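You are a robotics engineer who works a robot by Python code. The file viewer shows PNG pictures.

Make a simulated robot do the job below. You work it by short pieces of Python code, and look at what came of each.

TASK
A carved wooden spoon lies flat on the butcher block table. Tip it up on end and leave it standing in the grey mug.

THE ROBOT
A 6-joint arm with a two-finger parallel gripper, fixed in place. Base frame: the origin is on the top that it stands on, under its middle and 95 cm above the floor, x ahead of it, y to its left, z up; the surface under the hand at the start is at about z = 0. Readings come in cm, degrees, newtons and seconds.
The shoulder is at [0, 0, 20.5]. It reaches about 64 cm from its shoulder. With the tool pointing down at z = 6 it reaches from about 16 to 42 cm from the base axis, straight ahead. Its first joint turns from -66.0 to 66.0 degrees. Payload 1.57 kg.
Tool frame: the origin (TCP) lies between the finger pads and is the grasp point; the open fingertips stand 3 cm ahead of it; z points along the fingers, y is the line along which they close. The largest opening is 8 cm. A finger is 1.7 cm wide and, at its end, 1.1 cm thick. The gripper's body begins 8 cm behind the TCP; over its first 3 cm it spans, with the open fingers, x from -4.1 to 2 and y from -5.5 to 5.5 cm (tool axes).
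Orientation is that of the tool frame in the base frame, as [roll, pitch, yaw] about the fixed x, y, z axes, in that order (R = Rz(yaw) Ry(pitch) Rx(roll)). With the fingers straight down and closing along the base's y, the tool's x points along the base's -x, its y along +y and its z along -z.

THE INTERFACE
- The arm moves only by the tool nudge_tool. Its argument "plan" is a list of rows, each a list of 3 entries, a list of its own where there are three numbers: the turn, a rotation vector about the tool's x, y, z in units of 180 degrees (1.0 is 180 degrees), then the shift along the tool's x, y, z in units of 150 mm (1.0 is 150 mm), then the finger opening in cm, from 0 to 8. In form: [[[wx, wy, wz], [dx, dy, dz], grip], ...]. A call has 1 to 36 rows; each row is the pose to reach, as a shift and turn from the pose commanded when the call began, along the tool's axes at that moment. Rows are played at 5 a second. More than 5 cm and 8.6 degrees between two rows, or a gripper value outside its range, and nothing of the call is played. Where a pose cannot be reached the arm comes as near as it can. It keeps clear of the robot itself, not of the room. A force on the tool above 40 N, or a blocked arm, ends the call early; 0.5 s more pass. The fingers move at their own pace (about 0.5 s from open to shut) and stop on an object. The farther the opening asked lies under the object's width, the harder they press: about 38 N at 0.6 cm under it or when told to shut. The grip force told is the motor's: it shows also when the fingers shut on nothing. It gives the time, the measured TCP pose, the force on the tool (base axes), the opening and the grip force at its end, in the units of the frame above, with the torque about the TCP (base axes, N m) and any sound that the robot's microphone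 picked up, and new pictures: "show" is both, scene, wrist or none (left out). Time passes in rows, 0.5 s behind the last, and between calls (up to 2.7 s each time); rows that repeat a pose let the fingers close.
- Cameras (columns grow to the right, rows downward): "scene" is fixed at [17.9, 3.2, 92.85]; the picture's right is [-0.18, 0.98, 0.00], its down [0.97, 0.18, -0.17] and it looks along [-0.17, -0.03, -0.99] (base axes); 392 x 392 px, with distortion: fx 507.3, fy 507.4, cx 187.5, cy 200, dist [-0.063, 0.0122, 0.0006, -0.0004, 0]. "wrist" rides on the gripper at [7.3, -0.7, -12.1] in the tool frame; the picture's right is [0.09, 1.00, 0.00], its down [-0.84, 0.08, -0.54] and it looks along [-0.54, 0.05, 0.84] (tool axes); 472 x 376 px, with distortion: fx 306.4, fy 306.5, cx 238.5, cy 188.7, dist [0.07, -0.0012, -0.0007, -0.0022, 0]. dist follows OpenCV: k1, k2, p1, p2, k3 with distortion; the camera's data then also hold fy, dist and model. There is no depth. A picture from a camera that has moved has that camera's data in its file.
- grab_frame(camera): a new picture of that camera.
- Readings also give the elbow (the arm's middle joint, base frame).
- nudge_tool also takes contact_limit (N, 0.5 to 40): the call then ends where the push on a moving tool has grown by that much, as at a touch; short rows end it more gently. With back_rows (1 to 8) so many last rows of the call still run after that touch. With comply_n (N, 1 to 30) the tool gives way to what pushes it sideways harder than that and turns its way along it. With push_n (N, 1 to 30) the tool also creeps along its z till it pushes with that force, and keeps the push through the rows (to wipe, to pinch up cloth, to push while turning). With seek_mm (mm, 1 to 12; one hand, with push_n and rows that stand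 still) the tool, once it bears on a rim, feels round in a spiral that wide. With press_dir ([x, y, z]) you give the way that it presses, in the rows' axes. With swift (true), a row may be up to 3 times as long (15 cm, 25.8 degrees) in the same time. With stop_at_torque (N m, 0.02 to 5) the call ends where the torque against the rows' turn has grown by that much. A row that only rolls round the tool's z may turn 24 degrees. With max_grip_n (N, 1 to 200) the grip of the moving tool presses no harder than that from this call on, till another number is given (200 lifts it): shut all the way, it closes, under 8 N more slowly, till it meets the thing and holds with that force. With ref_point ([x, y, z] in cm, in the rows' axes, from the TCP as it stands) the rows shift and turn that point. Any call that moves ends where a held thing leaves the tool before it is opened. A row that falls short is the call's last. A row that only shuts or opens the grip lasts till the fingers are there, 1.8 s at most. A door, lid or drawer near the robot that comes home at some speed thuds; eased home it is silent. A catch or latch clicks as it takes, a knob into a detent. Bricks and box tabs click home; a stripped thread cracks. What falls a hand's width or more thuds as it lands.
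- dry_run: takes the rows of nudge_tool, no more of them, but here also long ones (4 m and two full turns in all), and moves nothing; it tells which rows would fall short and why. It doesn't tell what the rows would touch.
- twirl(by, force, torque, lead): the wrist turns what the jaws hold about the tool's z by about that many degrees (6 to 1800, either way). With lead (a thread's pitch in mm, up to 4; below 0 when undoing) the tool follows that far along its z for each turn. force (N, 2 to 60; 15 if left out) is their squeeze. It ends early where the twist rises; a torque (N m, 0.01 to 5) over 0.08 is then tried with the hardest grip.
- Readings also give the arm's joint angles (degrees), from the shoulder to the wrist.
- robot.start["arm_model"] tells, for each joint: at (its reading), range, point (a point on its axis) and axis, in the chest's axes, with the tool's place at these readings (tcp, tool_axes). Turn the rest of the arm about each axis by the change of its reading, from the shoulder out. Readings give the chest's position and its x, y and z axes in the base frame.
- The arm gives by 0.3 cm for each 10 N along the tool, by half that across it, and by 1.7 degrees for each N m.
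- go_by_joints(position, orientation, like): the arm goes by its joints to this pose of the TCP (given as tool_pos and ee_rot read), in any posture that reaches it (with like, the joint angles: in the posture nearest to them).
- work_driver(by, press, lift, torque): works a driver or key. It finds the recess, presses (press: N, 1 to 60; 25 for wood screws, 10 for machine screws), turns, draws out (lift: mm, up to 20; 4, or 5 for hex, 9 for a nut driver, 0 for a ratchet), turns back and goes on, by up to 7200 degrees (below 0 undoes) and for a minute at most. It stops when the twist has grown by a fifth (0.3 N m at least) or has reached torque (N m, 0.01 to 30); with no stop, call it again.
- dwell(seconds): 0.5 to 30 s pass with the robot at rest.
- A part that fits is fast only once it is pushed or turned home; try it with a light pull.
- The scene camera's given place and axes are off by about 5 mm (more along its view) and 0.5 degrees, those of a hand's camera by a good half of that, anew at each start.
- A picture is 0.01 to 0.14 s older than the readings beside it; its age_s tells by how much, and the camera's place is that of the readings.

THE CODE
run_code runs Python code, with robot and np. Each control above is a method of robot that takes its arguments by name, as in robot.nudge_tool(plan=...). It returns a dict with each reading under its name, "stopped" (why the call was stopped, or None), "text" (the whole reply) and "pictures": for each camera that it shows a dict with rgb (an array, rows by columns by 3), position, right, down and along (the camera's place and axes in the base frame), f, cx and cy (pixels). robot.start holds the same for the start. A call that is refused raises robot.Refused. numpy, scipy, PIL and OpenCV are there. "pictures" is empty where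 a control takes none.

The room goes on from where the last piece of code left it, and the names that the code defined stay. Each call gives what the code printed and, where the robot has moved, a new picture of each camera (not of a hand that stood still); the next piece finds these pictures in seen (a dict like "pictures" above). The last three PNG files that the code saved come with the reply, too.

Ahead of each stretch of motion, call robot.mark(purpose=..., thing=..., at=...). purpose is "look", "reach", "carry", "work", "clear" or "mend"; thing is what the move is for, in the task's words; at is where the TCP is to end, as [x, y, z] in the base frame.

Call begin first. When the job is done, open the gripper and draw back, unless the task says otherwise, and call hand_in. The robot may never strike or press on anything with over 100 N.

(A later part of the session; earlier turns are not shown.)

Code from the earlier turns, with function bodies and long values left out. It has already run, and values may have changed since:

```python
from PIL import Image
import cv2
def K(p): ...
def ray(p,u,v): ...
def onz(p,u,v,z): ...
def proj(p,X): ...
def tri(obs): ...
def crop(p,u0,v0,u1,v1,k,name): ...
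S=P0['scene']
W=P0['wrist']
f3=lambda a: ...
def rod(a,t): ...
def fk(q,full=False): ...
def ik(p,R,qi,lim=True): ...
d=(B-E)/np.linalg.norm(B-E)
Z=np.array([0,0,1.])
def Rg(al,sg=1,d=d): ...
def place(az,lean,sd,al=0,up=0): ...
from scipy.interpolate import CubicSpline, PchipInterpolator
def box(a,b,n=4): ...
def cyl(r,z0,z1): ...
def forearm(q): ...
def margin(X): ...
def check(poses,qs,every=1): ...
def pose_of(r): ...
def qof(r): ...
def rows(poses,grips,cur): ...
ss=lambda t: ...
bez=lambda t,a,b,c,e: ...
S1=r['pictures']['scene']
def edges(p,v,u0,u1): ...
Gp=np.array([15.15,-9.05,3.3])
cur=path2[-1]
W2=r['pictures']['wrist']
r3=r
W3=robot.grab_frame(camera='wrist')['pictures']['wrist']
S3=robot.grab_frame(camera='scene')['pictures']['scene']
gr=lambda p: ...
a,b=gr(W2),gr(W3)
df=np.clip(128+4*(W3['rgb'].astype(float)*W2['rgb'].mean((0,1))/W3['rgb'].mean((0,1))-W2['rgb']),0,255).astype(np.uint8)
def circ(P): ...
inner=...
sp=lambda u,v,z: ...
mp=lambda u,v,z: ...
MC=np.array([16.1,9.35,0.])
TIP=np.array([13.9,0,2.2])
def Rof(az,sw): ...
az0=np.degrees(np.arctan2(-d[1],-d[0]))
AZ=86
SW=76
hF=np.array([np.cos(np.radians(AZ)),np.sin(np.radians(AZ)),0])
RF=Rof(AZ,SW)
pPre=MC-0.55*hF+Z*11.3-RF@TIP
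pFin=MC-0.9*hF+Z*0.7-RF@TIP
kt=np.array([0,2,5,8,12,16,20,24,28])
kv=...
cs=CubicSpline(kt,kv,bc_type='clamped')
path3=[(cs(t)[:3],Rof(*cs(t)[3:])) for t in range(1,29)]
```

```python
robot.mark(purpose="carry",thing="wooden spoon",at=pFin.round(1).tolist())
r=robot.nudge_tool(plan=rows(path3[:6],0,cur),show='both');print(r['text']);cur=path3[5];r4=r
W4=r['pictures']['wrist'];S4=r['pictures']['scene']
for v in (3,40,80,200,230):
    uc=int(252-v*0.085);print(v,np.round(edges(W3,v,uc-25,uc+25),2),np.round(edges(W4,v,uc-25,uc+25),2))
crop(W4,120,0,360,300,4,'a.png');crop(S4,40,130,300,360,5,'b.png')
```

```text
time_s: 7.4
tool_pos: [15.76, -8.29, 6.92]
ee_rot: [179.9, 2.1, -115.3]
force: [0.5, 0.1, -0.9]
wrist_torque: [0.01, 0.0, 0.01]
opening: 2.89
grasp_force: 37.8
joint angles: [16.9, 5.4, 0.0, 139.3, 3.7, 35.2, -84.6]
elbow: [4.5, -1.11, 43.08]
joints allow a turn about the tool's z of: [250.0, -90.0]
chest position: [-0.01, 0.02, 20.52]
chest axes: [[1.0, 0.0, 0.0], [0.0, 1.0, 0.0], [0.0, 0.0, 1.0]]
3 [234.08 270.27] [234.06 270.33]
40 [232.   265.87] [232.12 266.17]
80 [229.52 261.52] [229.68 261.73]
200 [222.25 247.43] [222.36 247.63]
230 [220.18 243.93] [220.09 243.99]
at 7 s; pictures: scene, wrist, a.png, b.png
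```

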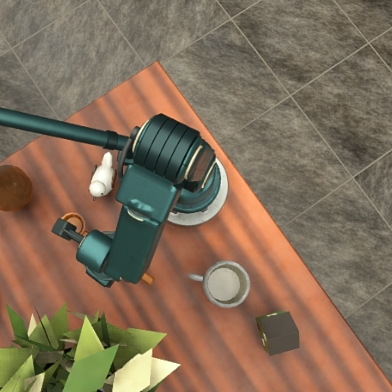

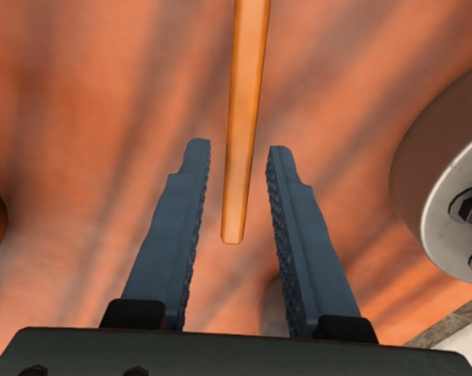

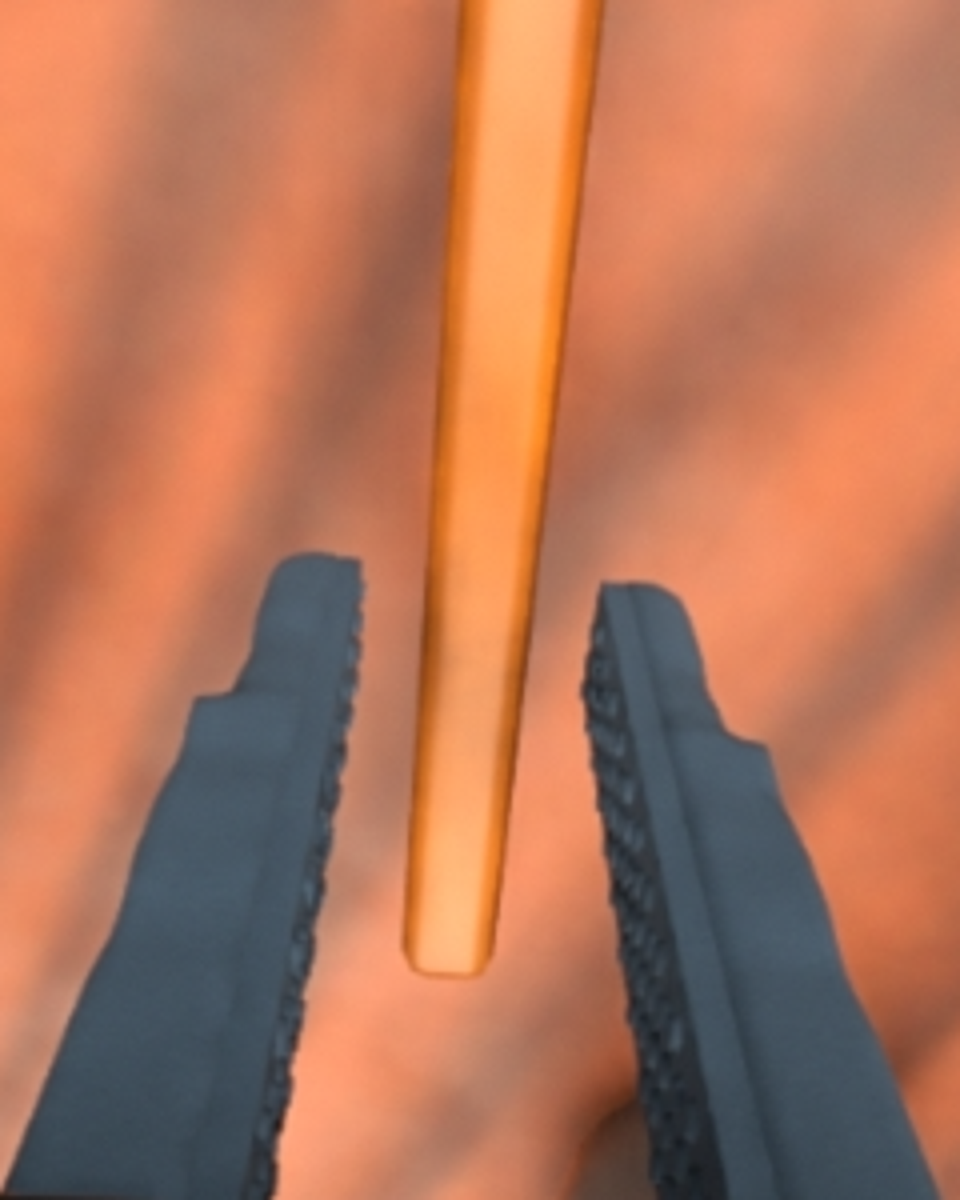

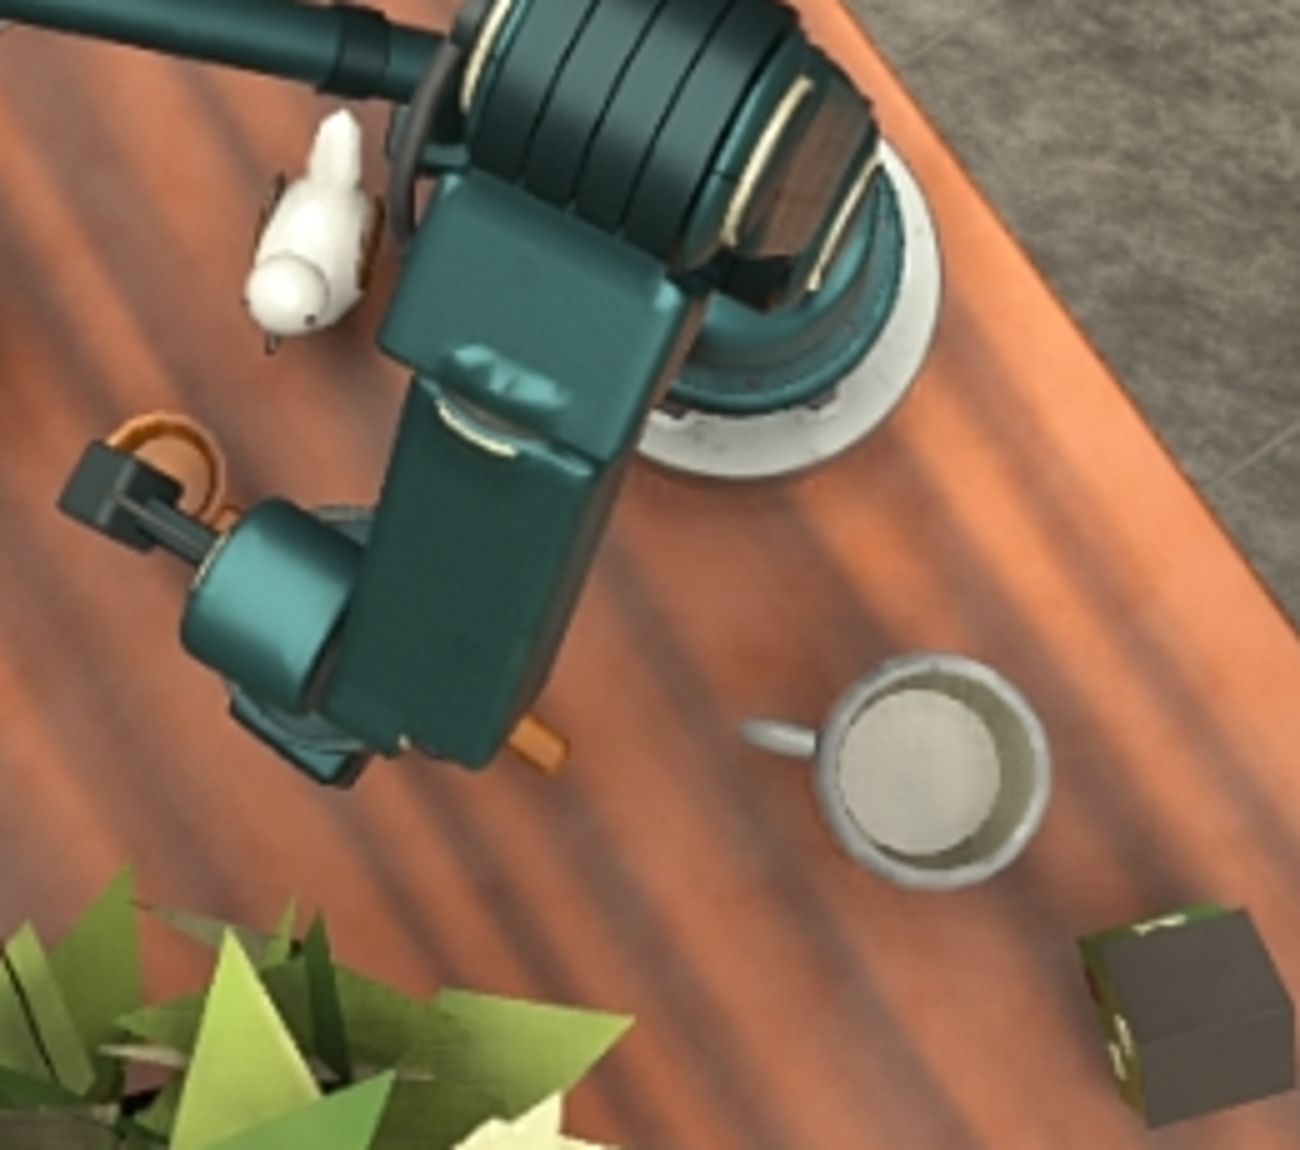

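```python
r=robot.nudge_tool(plan=rows(path3[6:],0,cur),show='both');print(r['text']);cur=path3[-1];r5=r
W5=r['pictures']['wrist'];S5=r['pictures']['scene']
crop(W5,120,0,360,300,4,'a.png');crop(S5,188,245,268,325,12,'b.png')
p5,R5=pose_of(r)
for nm,x in dict(end=[-5.45,0,2.1],bl=[11.6,2.3,1.2],br=[11.6,-2.3,1.2],tip=TIP).items(): print(nm,p5+R5@x,(proj(S5,p5+R5@x)[0]-[188,245]+.5)*12)
```

```text
time_s: 12.1
tool_pos: [16.09, 10.15, 25.4]
ee_rot: [-180.0, 75.7, -94.0]
force: [0.5, 0.5, -0.6]
wrist_torque: [0.01, -0.02, -0.01]
opening: 2.88
grasp_force: 37.9
joint angles: [29.8, 1.8, 0.0, 124.4, 62.9, 101.3, -132.3]
elbow: [2.73, -1.22, 42.81]
joints allow a turn about the tool's z of: [300.0, -40.0]
chest position: [-0.01, 0.02, 20.52]
chest axes: [[1.0, 0.0, 0.0], [0.0, 1.0, 0.0], [0.0, 0.0, 1.0]]
end [16.33 13.52 30.16] [1025.77  552.52]
bl [13.68  8.61 13.86] [471.61 274.14]
br [18.27  8.29 13.86] [386.84 625.13]
tip [16.    8.85 11.39] [445.83 458.74]
at 12 s; pictures: scene, wrist, a.png, b.png
```

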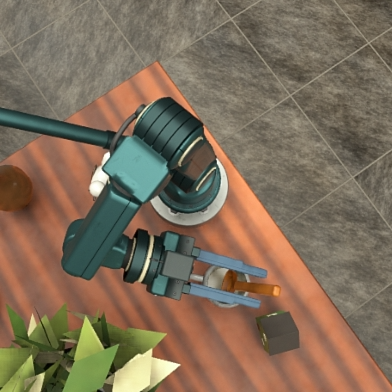

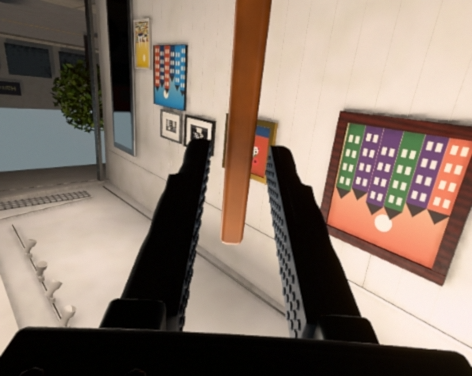

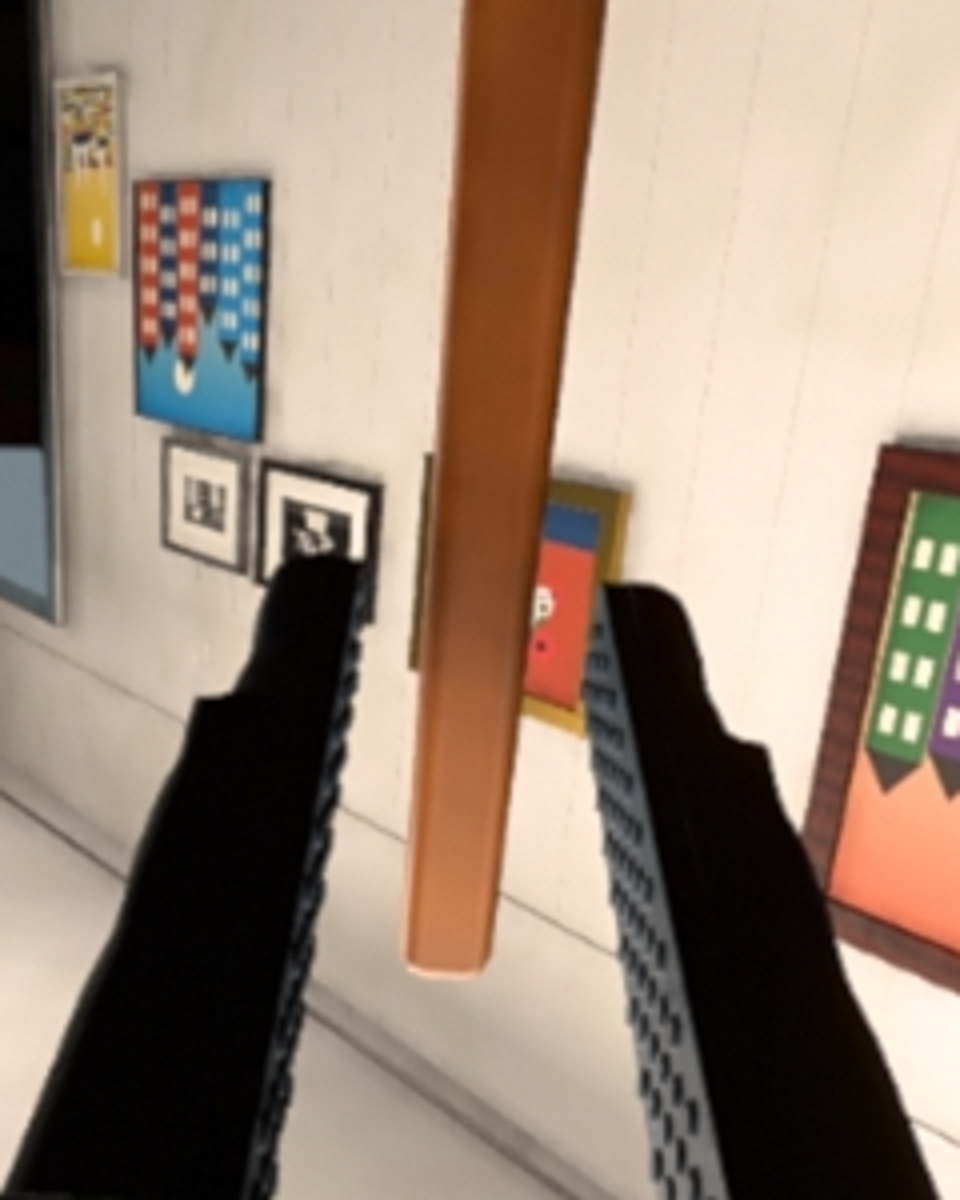

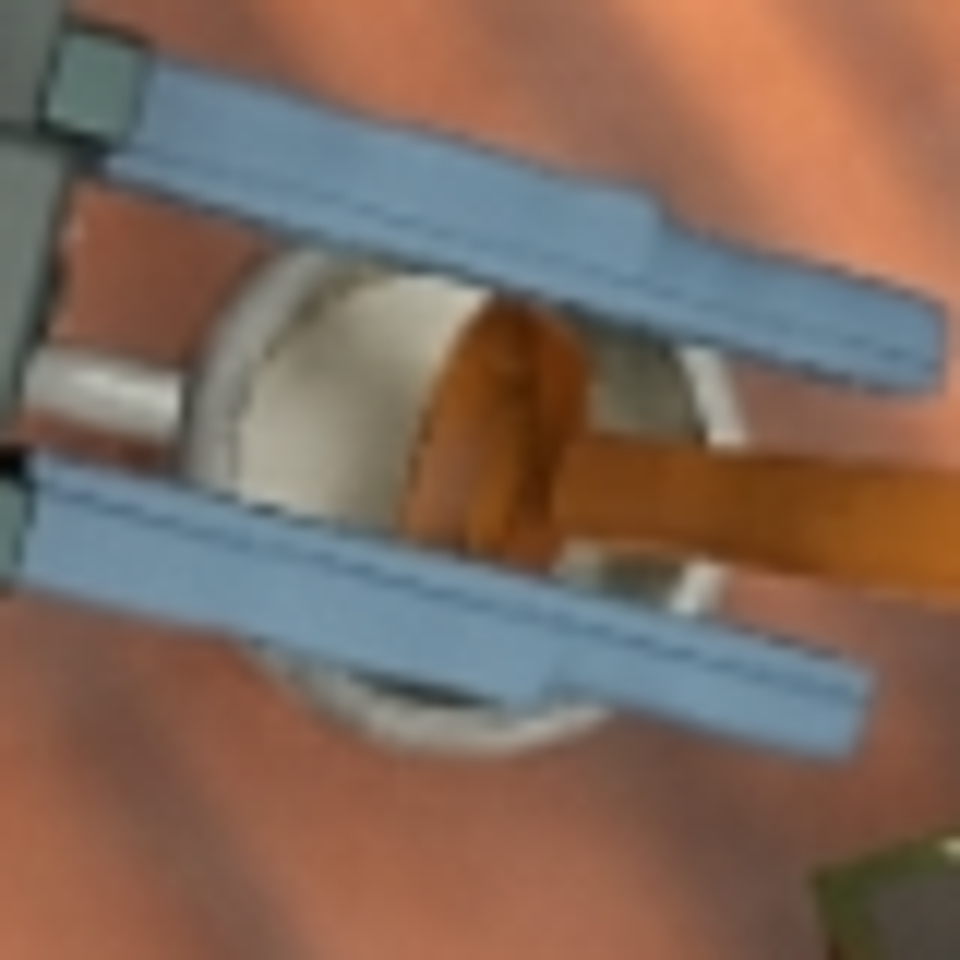

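```python
zs=np.r_[11.0,10.5,np.linspace(9.5,3.5,7),3.0,2.55,2.2,1.95,np.arange(1.75,0.05,-0.14)]
def pin(z):
    t=np.clip((11.3-z)/(11.3-2.2),0,1);return MC+np.array([0.03,0,0])-(0.55+0.45*t)*hF+Z*z-RF@TIP
path4=[(pin(z),RF) for z in zs];print(len(path4),path4[-1][0])
r=robot.nudge_tool(plan=rows(path4,0,cur),contact_limit=2.5,show='both');print(r['text']);r6=r
W6=r['pictures']['wrist'];S6=r['pictures']['scene']
p6,R6=pose_of(r);print('tip',p6+R6@TIP)
crop(W6,120,0,360,300,4,'a.png');crop(S6,188,245,288,325,12,'b.png')
```

```text
26 [16.15  9.58 14.09]
time_s: 17.9
tool_pos: [15.98, 9.62, 15.41]
ee_rot: [179.9, 75.7, -94.1]
force: [0.2, 0.0, 1.8]
wrist_torque: [0.03, 0.0, 0.0]
opening: 2.88
grasp_force: 37.9
joint angles: [30.8, 28.7, 0.0, 132.2, 60.3, 84.9, -162.9]
elbow: [11.32, -6.59, 39.1]
joints allow a turn about the tool's z of: [330.0, -10.0]
chest position: [-0.01, 0.02, 20.52]
chest axes: [[1.0, 0.0, 0.0], [0.0, 1.0, 0.0], [0.0, 0.0, 1.0]]
stopped in row 20: the force on the tool changed by as much as was asked; the commanded pose now lies on the row's line, as far along as the tool got
tip [15.88  8.32  1.4 ]
at 18 s; pictures: scene, wrist, a.png, b.png
```

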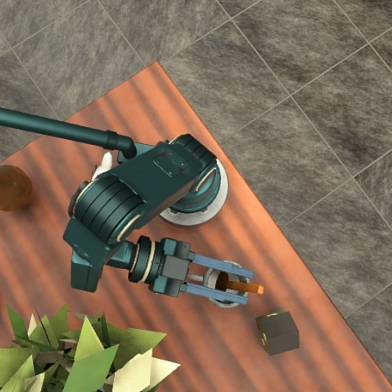

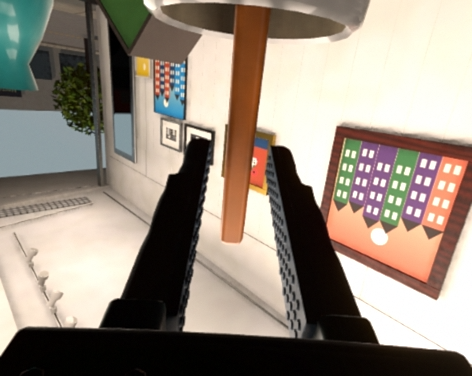

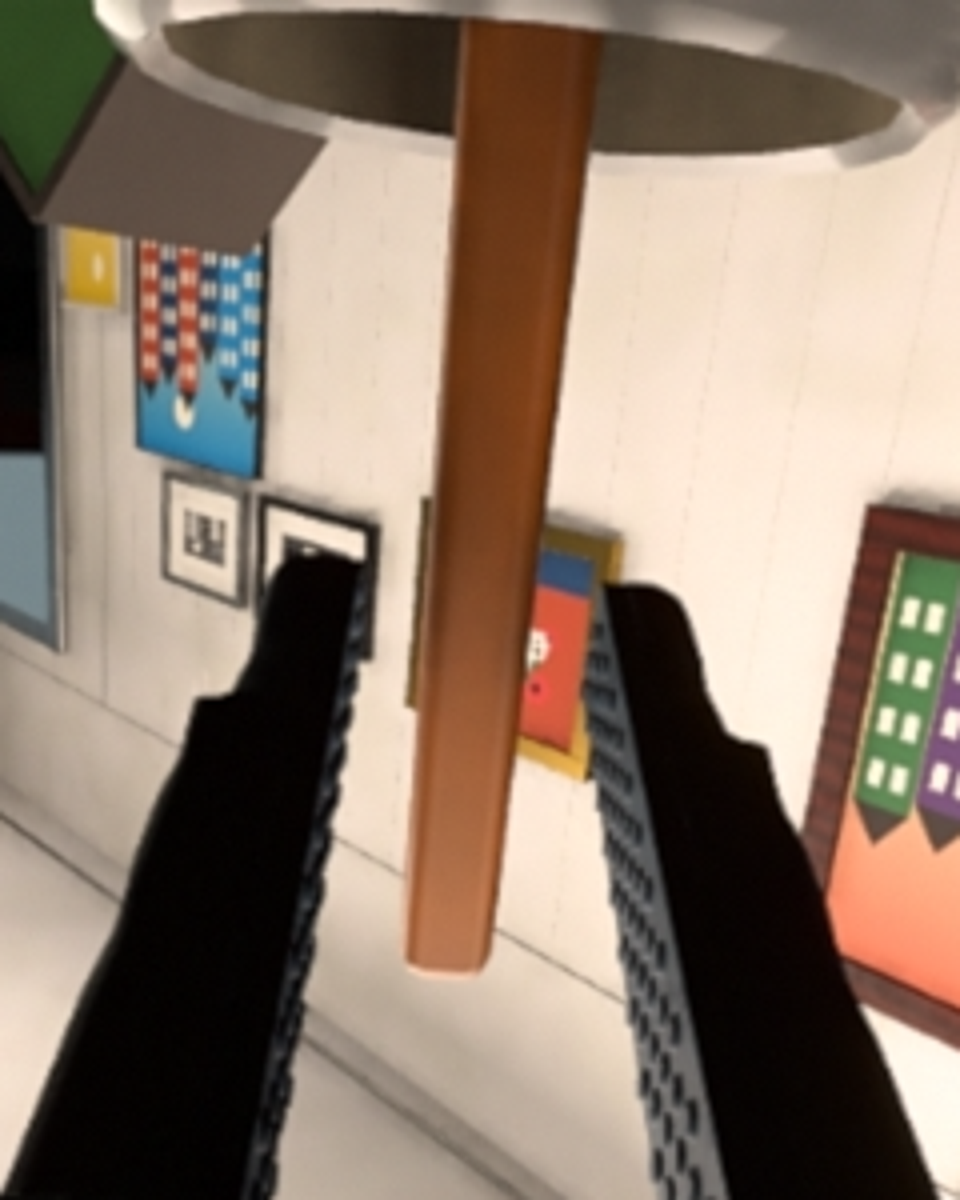

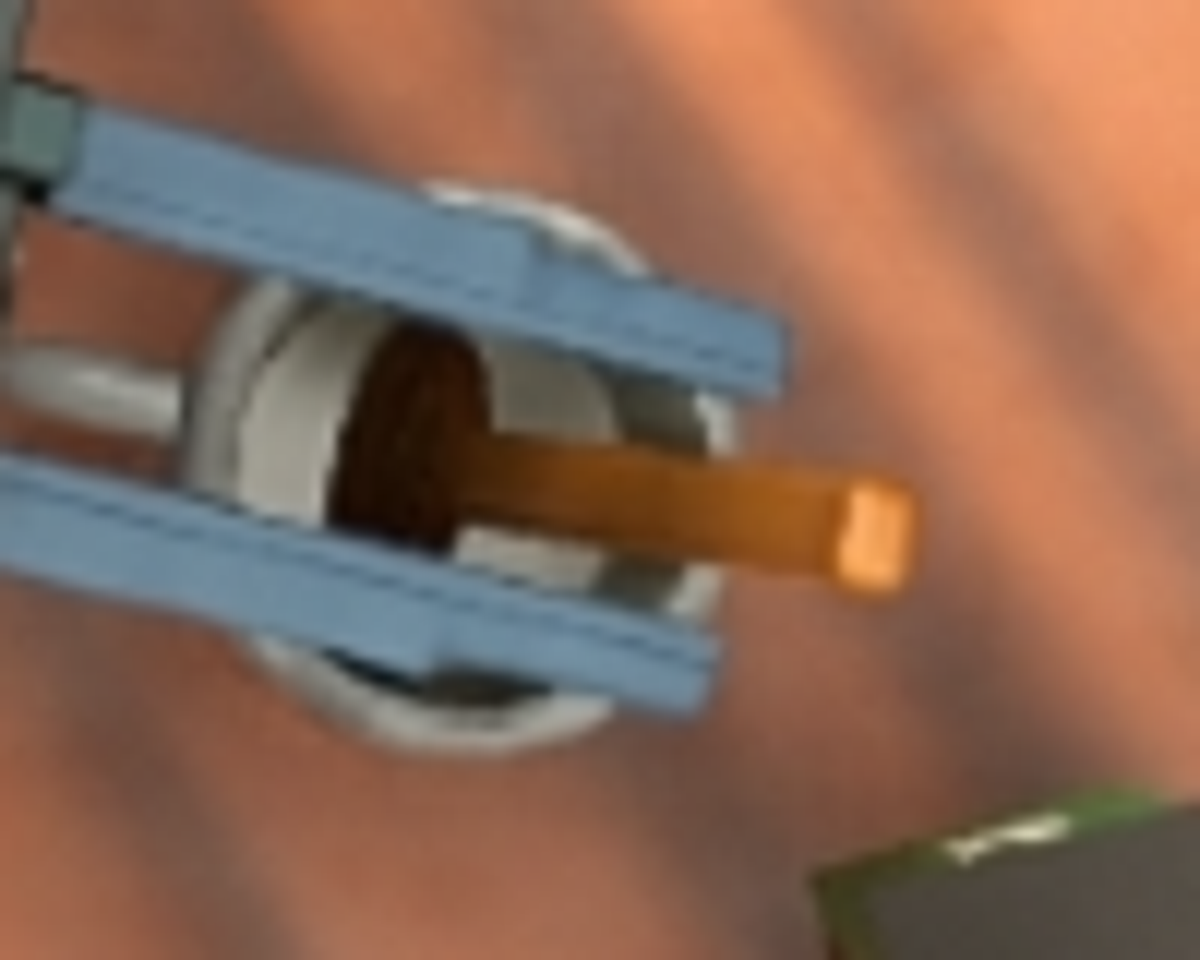

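```python
cur=(pin(1.4),RF)
pOut=np.array([15.2,0.5,21.0])
tt=ss(np.linspace(0,1,9)[1:])
path5=[(bez(t,cur[0],cur[0]-4*RF[:,2],pOut+np.array([0.2,2.5,-2.5]),pOut),Rof(AZ,SW-20*t*t)) for t in tt]
check(path5,qof(r6))
robot.mark(purpose="clear",thing="wooden spoon",at=pOut.tolist())
r=robot.nudge_tool(plan=[[[0,0,0],[0,0,0],6.0]],show='both');print(r['text'])
crop(r['pictures']['scene'],188,245,288,325,12,'b.png')
```

```text
0 [16.11  9.08 15.55] [  32.   29.  131.   59.   86. -162.] dq 1 lim 9.8 plant hand 3.4 arm 2.1
1 [16.01  7.84 15.95] [  35.   28.  129.   56.   88. -160.] dq 3 lim 11.7 plant hand 3.5 arm 2.2
2 [15.84  6.22 16.66] [  38.   25.  127.   53.   91. -157.] dq 3 lim 15.0 plant hand 3.6 arm 2.3
3 [15.65  4.52 17.64] [  41.   21.  123.   49.   93. -152.] dq 5 lim 19.7 plant hand 3.0 arm 2.6
4 [15.46  2.97 18.77] [  42.   16.  120.   46.   96. -147.] dq 5 lim 18.8 plant hand 2.5 arm 3.2
5 [15.31  1.69 19.86] [  43.   12.  116.   44.   98. -142.] dq 5 lim 16.5 plant hand 2.3 arm 3.5
6 [15.23  0.82 20.68] [  43.    9.  113.   42.  100. -138.] dq 4 lim 15.1 plant hand 2.2 arm 3.7
7 [15.2  0.5 21. ] [  43.    7.  112.   41.  100. -137.] dq 1 lim 14.6 plant hand 2.1 arm 3.7
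time_s: 18.6
tool_pos: [15.98, 9.62, 15.4]
ee_rot: [179.9, 75.7, -94.1]
force: [-0.7, -0.3, 0.5]
mean force: [0.13, 0.05, 0.23]
wrist_torque: [0.0, 0.04, -0.03]
opening: 5.97
grasp_force: 0.1
joint angles: [30.8, 28.7, 0.0, 132.2, 60.3, 84.9, -162.9]
elbow: [11.32, -6.59, 39.1]
joints allow a turn about the tool's z of: [330.0, -10.0]
chest position: [-0.01, 0.02, 20.52]
chest axes: [[1.0, 0.0, 0.0], [0.0, 1.0, 0.0], [0.0, 0.0, 1.0]]
at 19 s; pictures: scene, wrist, b.png
```

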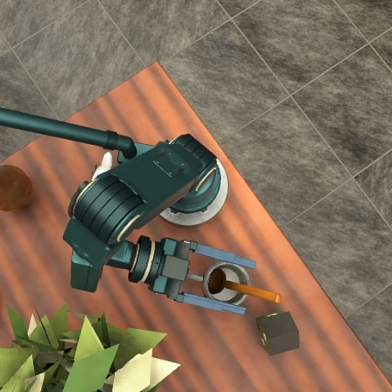

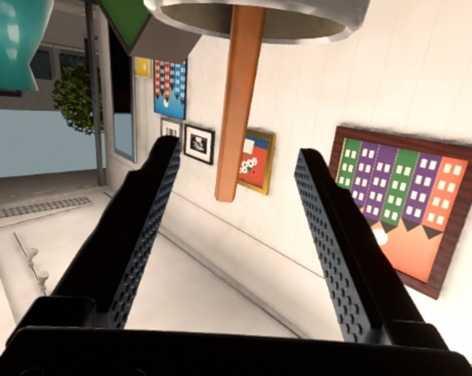

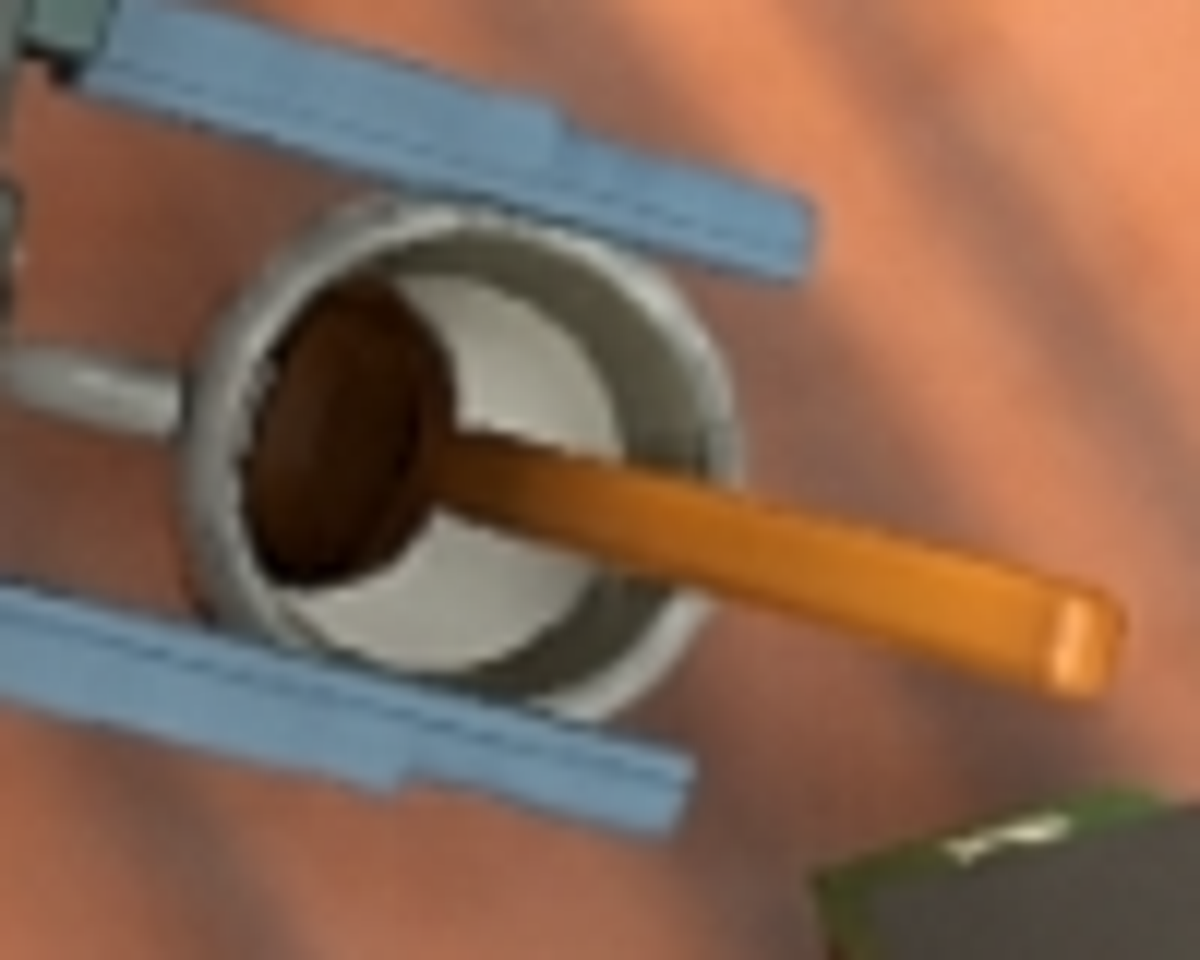

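```python
S7=r['pictures']['scene'];W7=r['pictures']['wrist']
X,e=tri([(S7,188+1085/12-.5,245+645/12-.5),(W7,224.5,201)]);print('handle top',X,e)
bc=onz(S7,188+350/12-.5,245+432/12-.5,3.5);v=X-bc;print('bowl',bc,'len',np.linalg.norm(v),'lean',np.degrees(np.arccos(v[2]/np.linalg.norm(v))))
r=robot.nudge_tool(plan=rows(path5,6+2*tt,cur),show='both');print(r['text']);cur=path5[-1]
S8=r['pictures']['scene']
crop(S8,188,245,288,325,12,'b.png')
Image.fromarray(np.hstack([S['rgb'],S8['rgb']])).resize((1568,784),Image.LANCZOS).save('a.png')
```

```text
handle top [16.97 16.23 19.  ] [np.float64(0.0324696890331222), np.float64(0.032469689033119496)]
bowl [15.69  7.96  3.5 ] len 17.61379832496251 lean 28.3607625111966
time_s: 20.6
tool_pos: [15.12, 0.71, 20.89]
ee_rot: [179.9, 55.9, -94.2]
force: [0.8, -0.2, 0.7]
wrist_torque: [0.02, 0.02, 0.0]
opening: 7.99
grasp_force: 0.1
joint angles: [42.8, 6.9, 0.0, 112.5, 41.0, 100.1, -136.2]
elbow: [3.73, -3.44, 42.78]
joints allow a turn about the tool's z of: [300.0, -30.0]
chest position: [-0.01, 0.02, 20.52]
chest axes: [[1.0, 0.0, 0.0], [0.0, 1.0, 0.0], [0.0, 0.0, 1.0]]
at 21 s; pictures: scene, wrist, b.png, a.png
```

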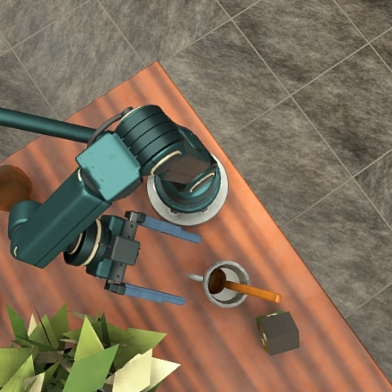

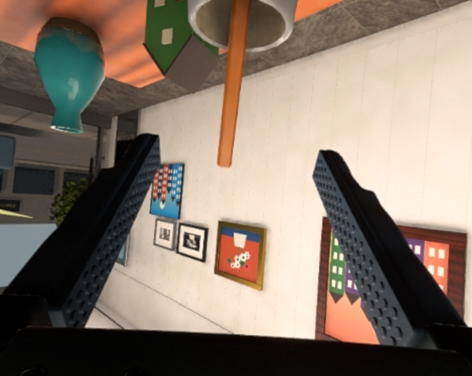

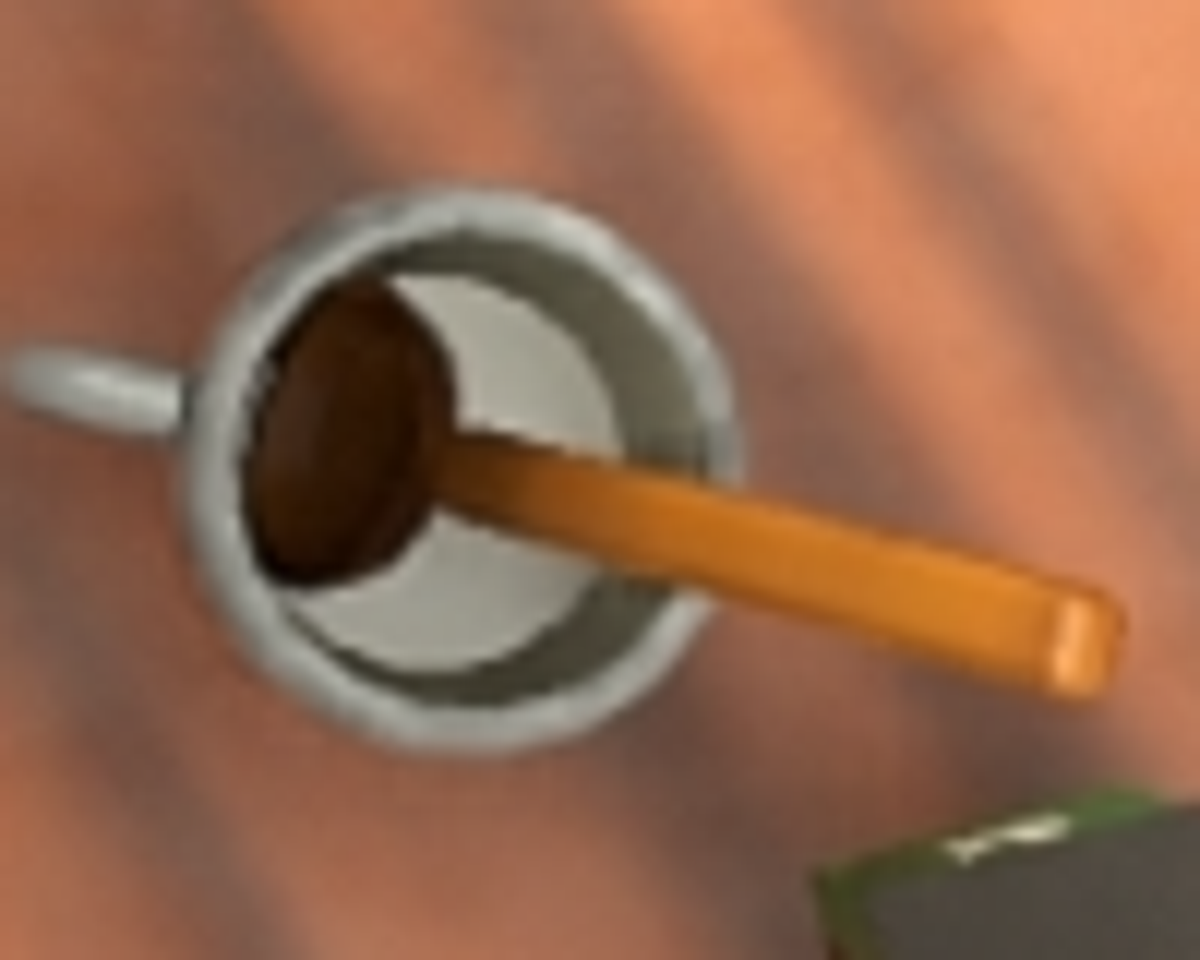

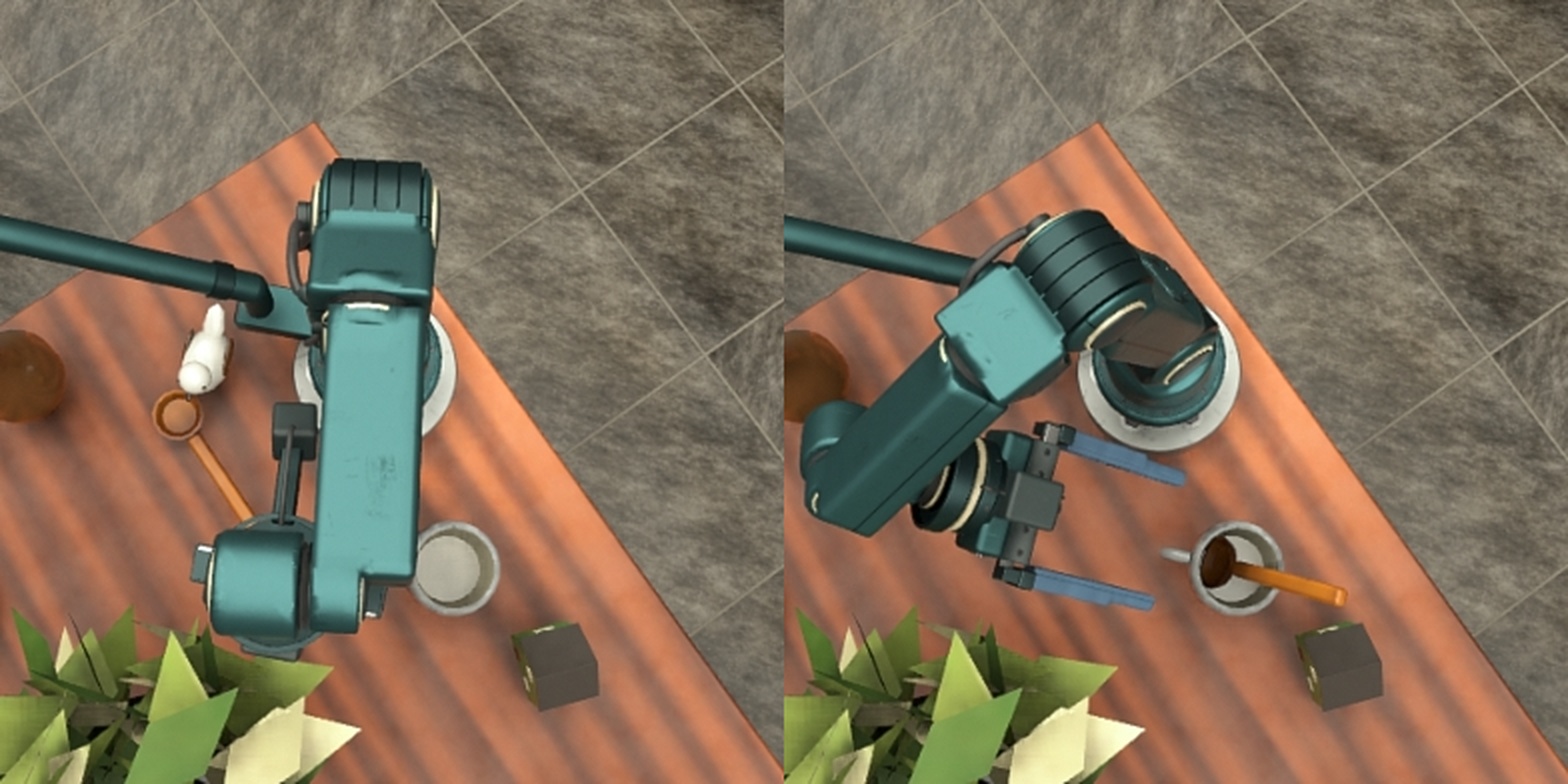

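Request:
hand_in()

```text
Handed in.
```

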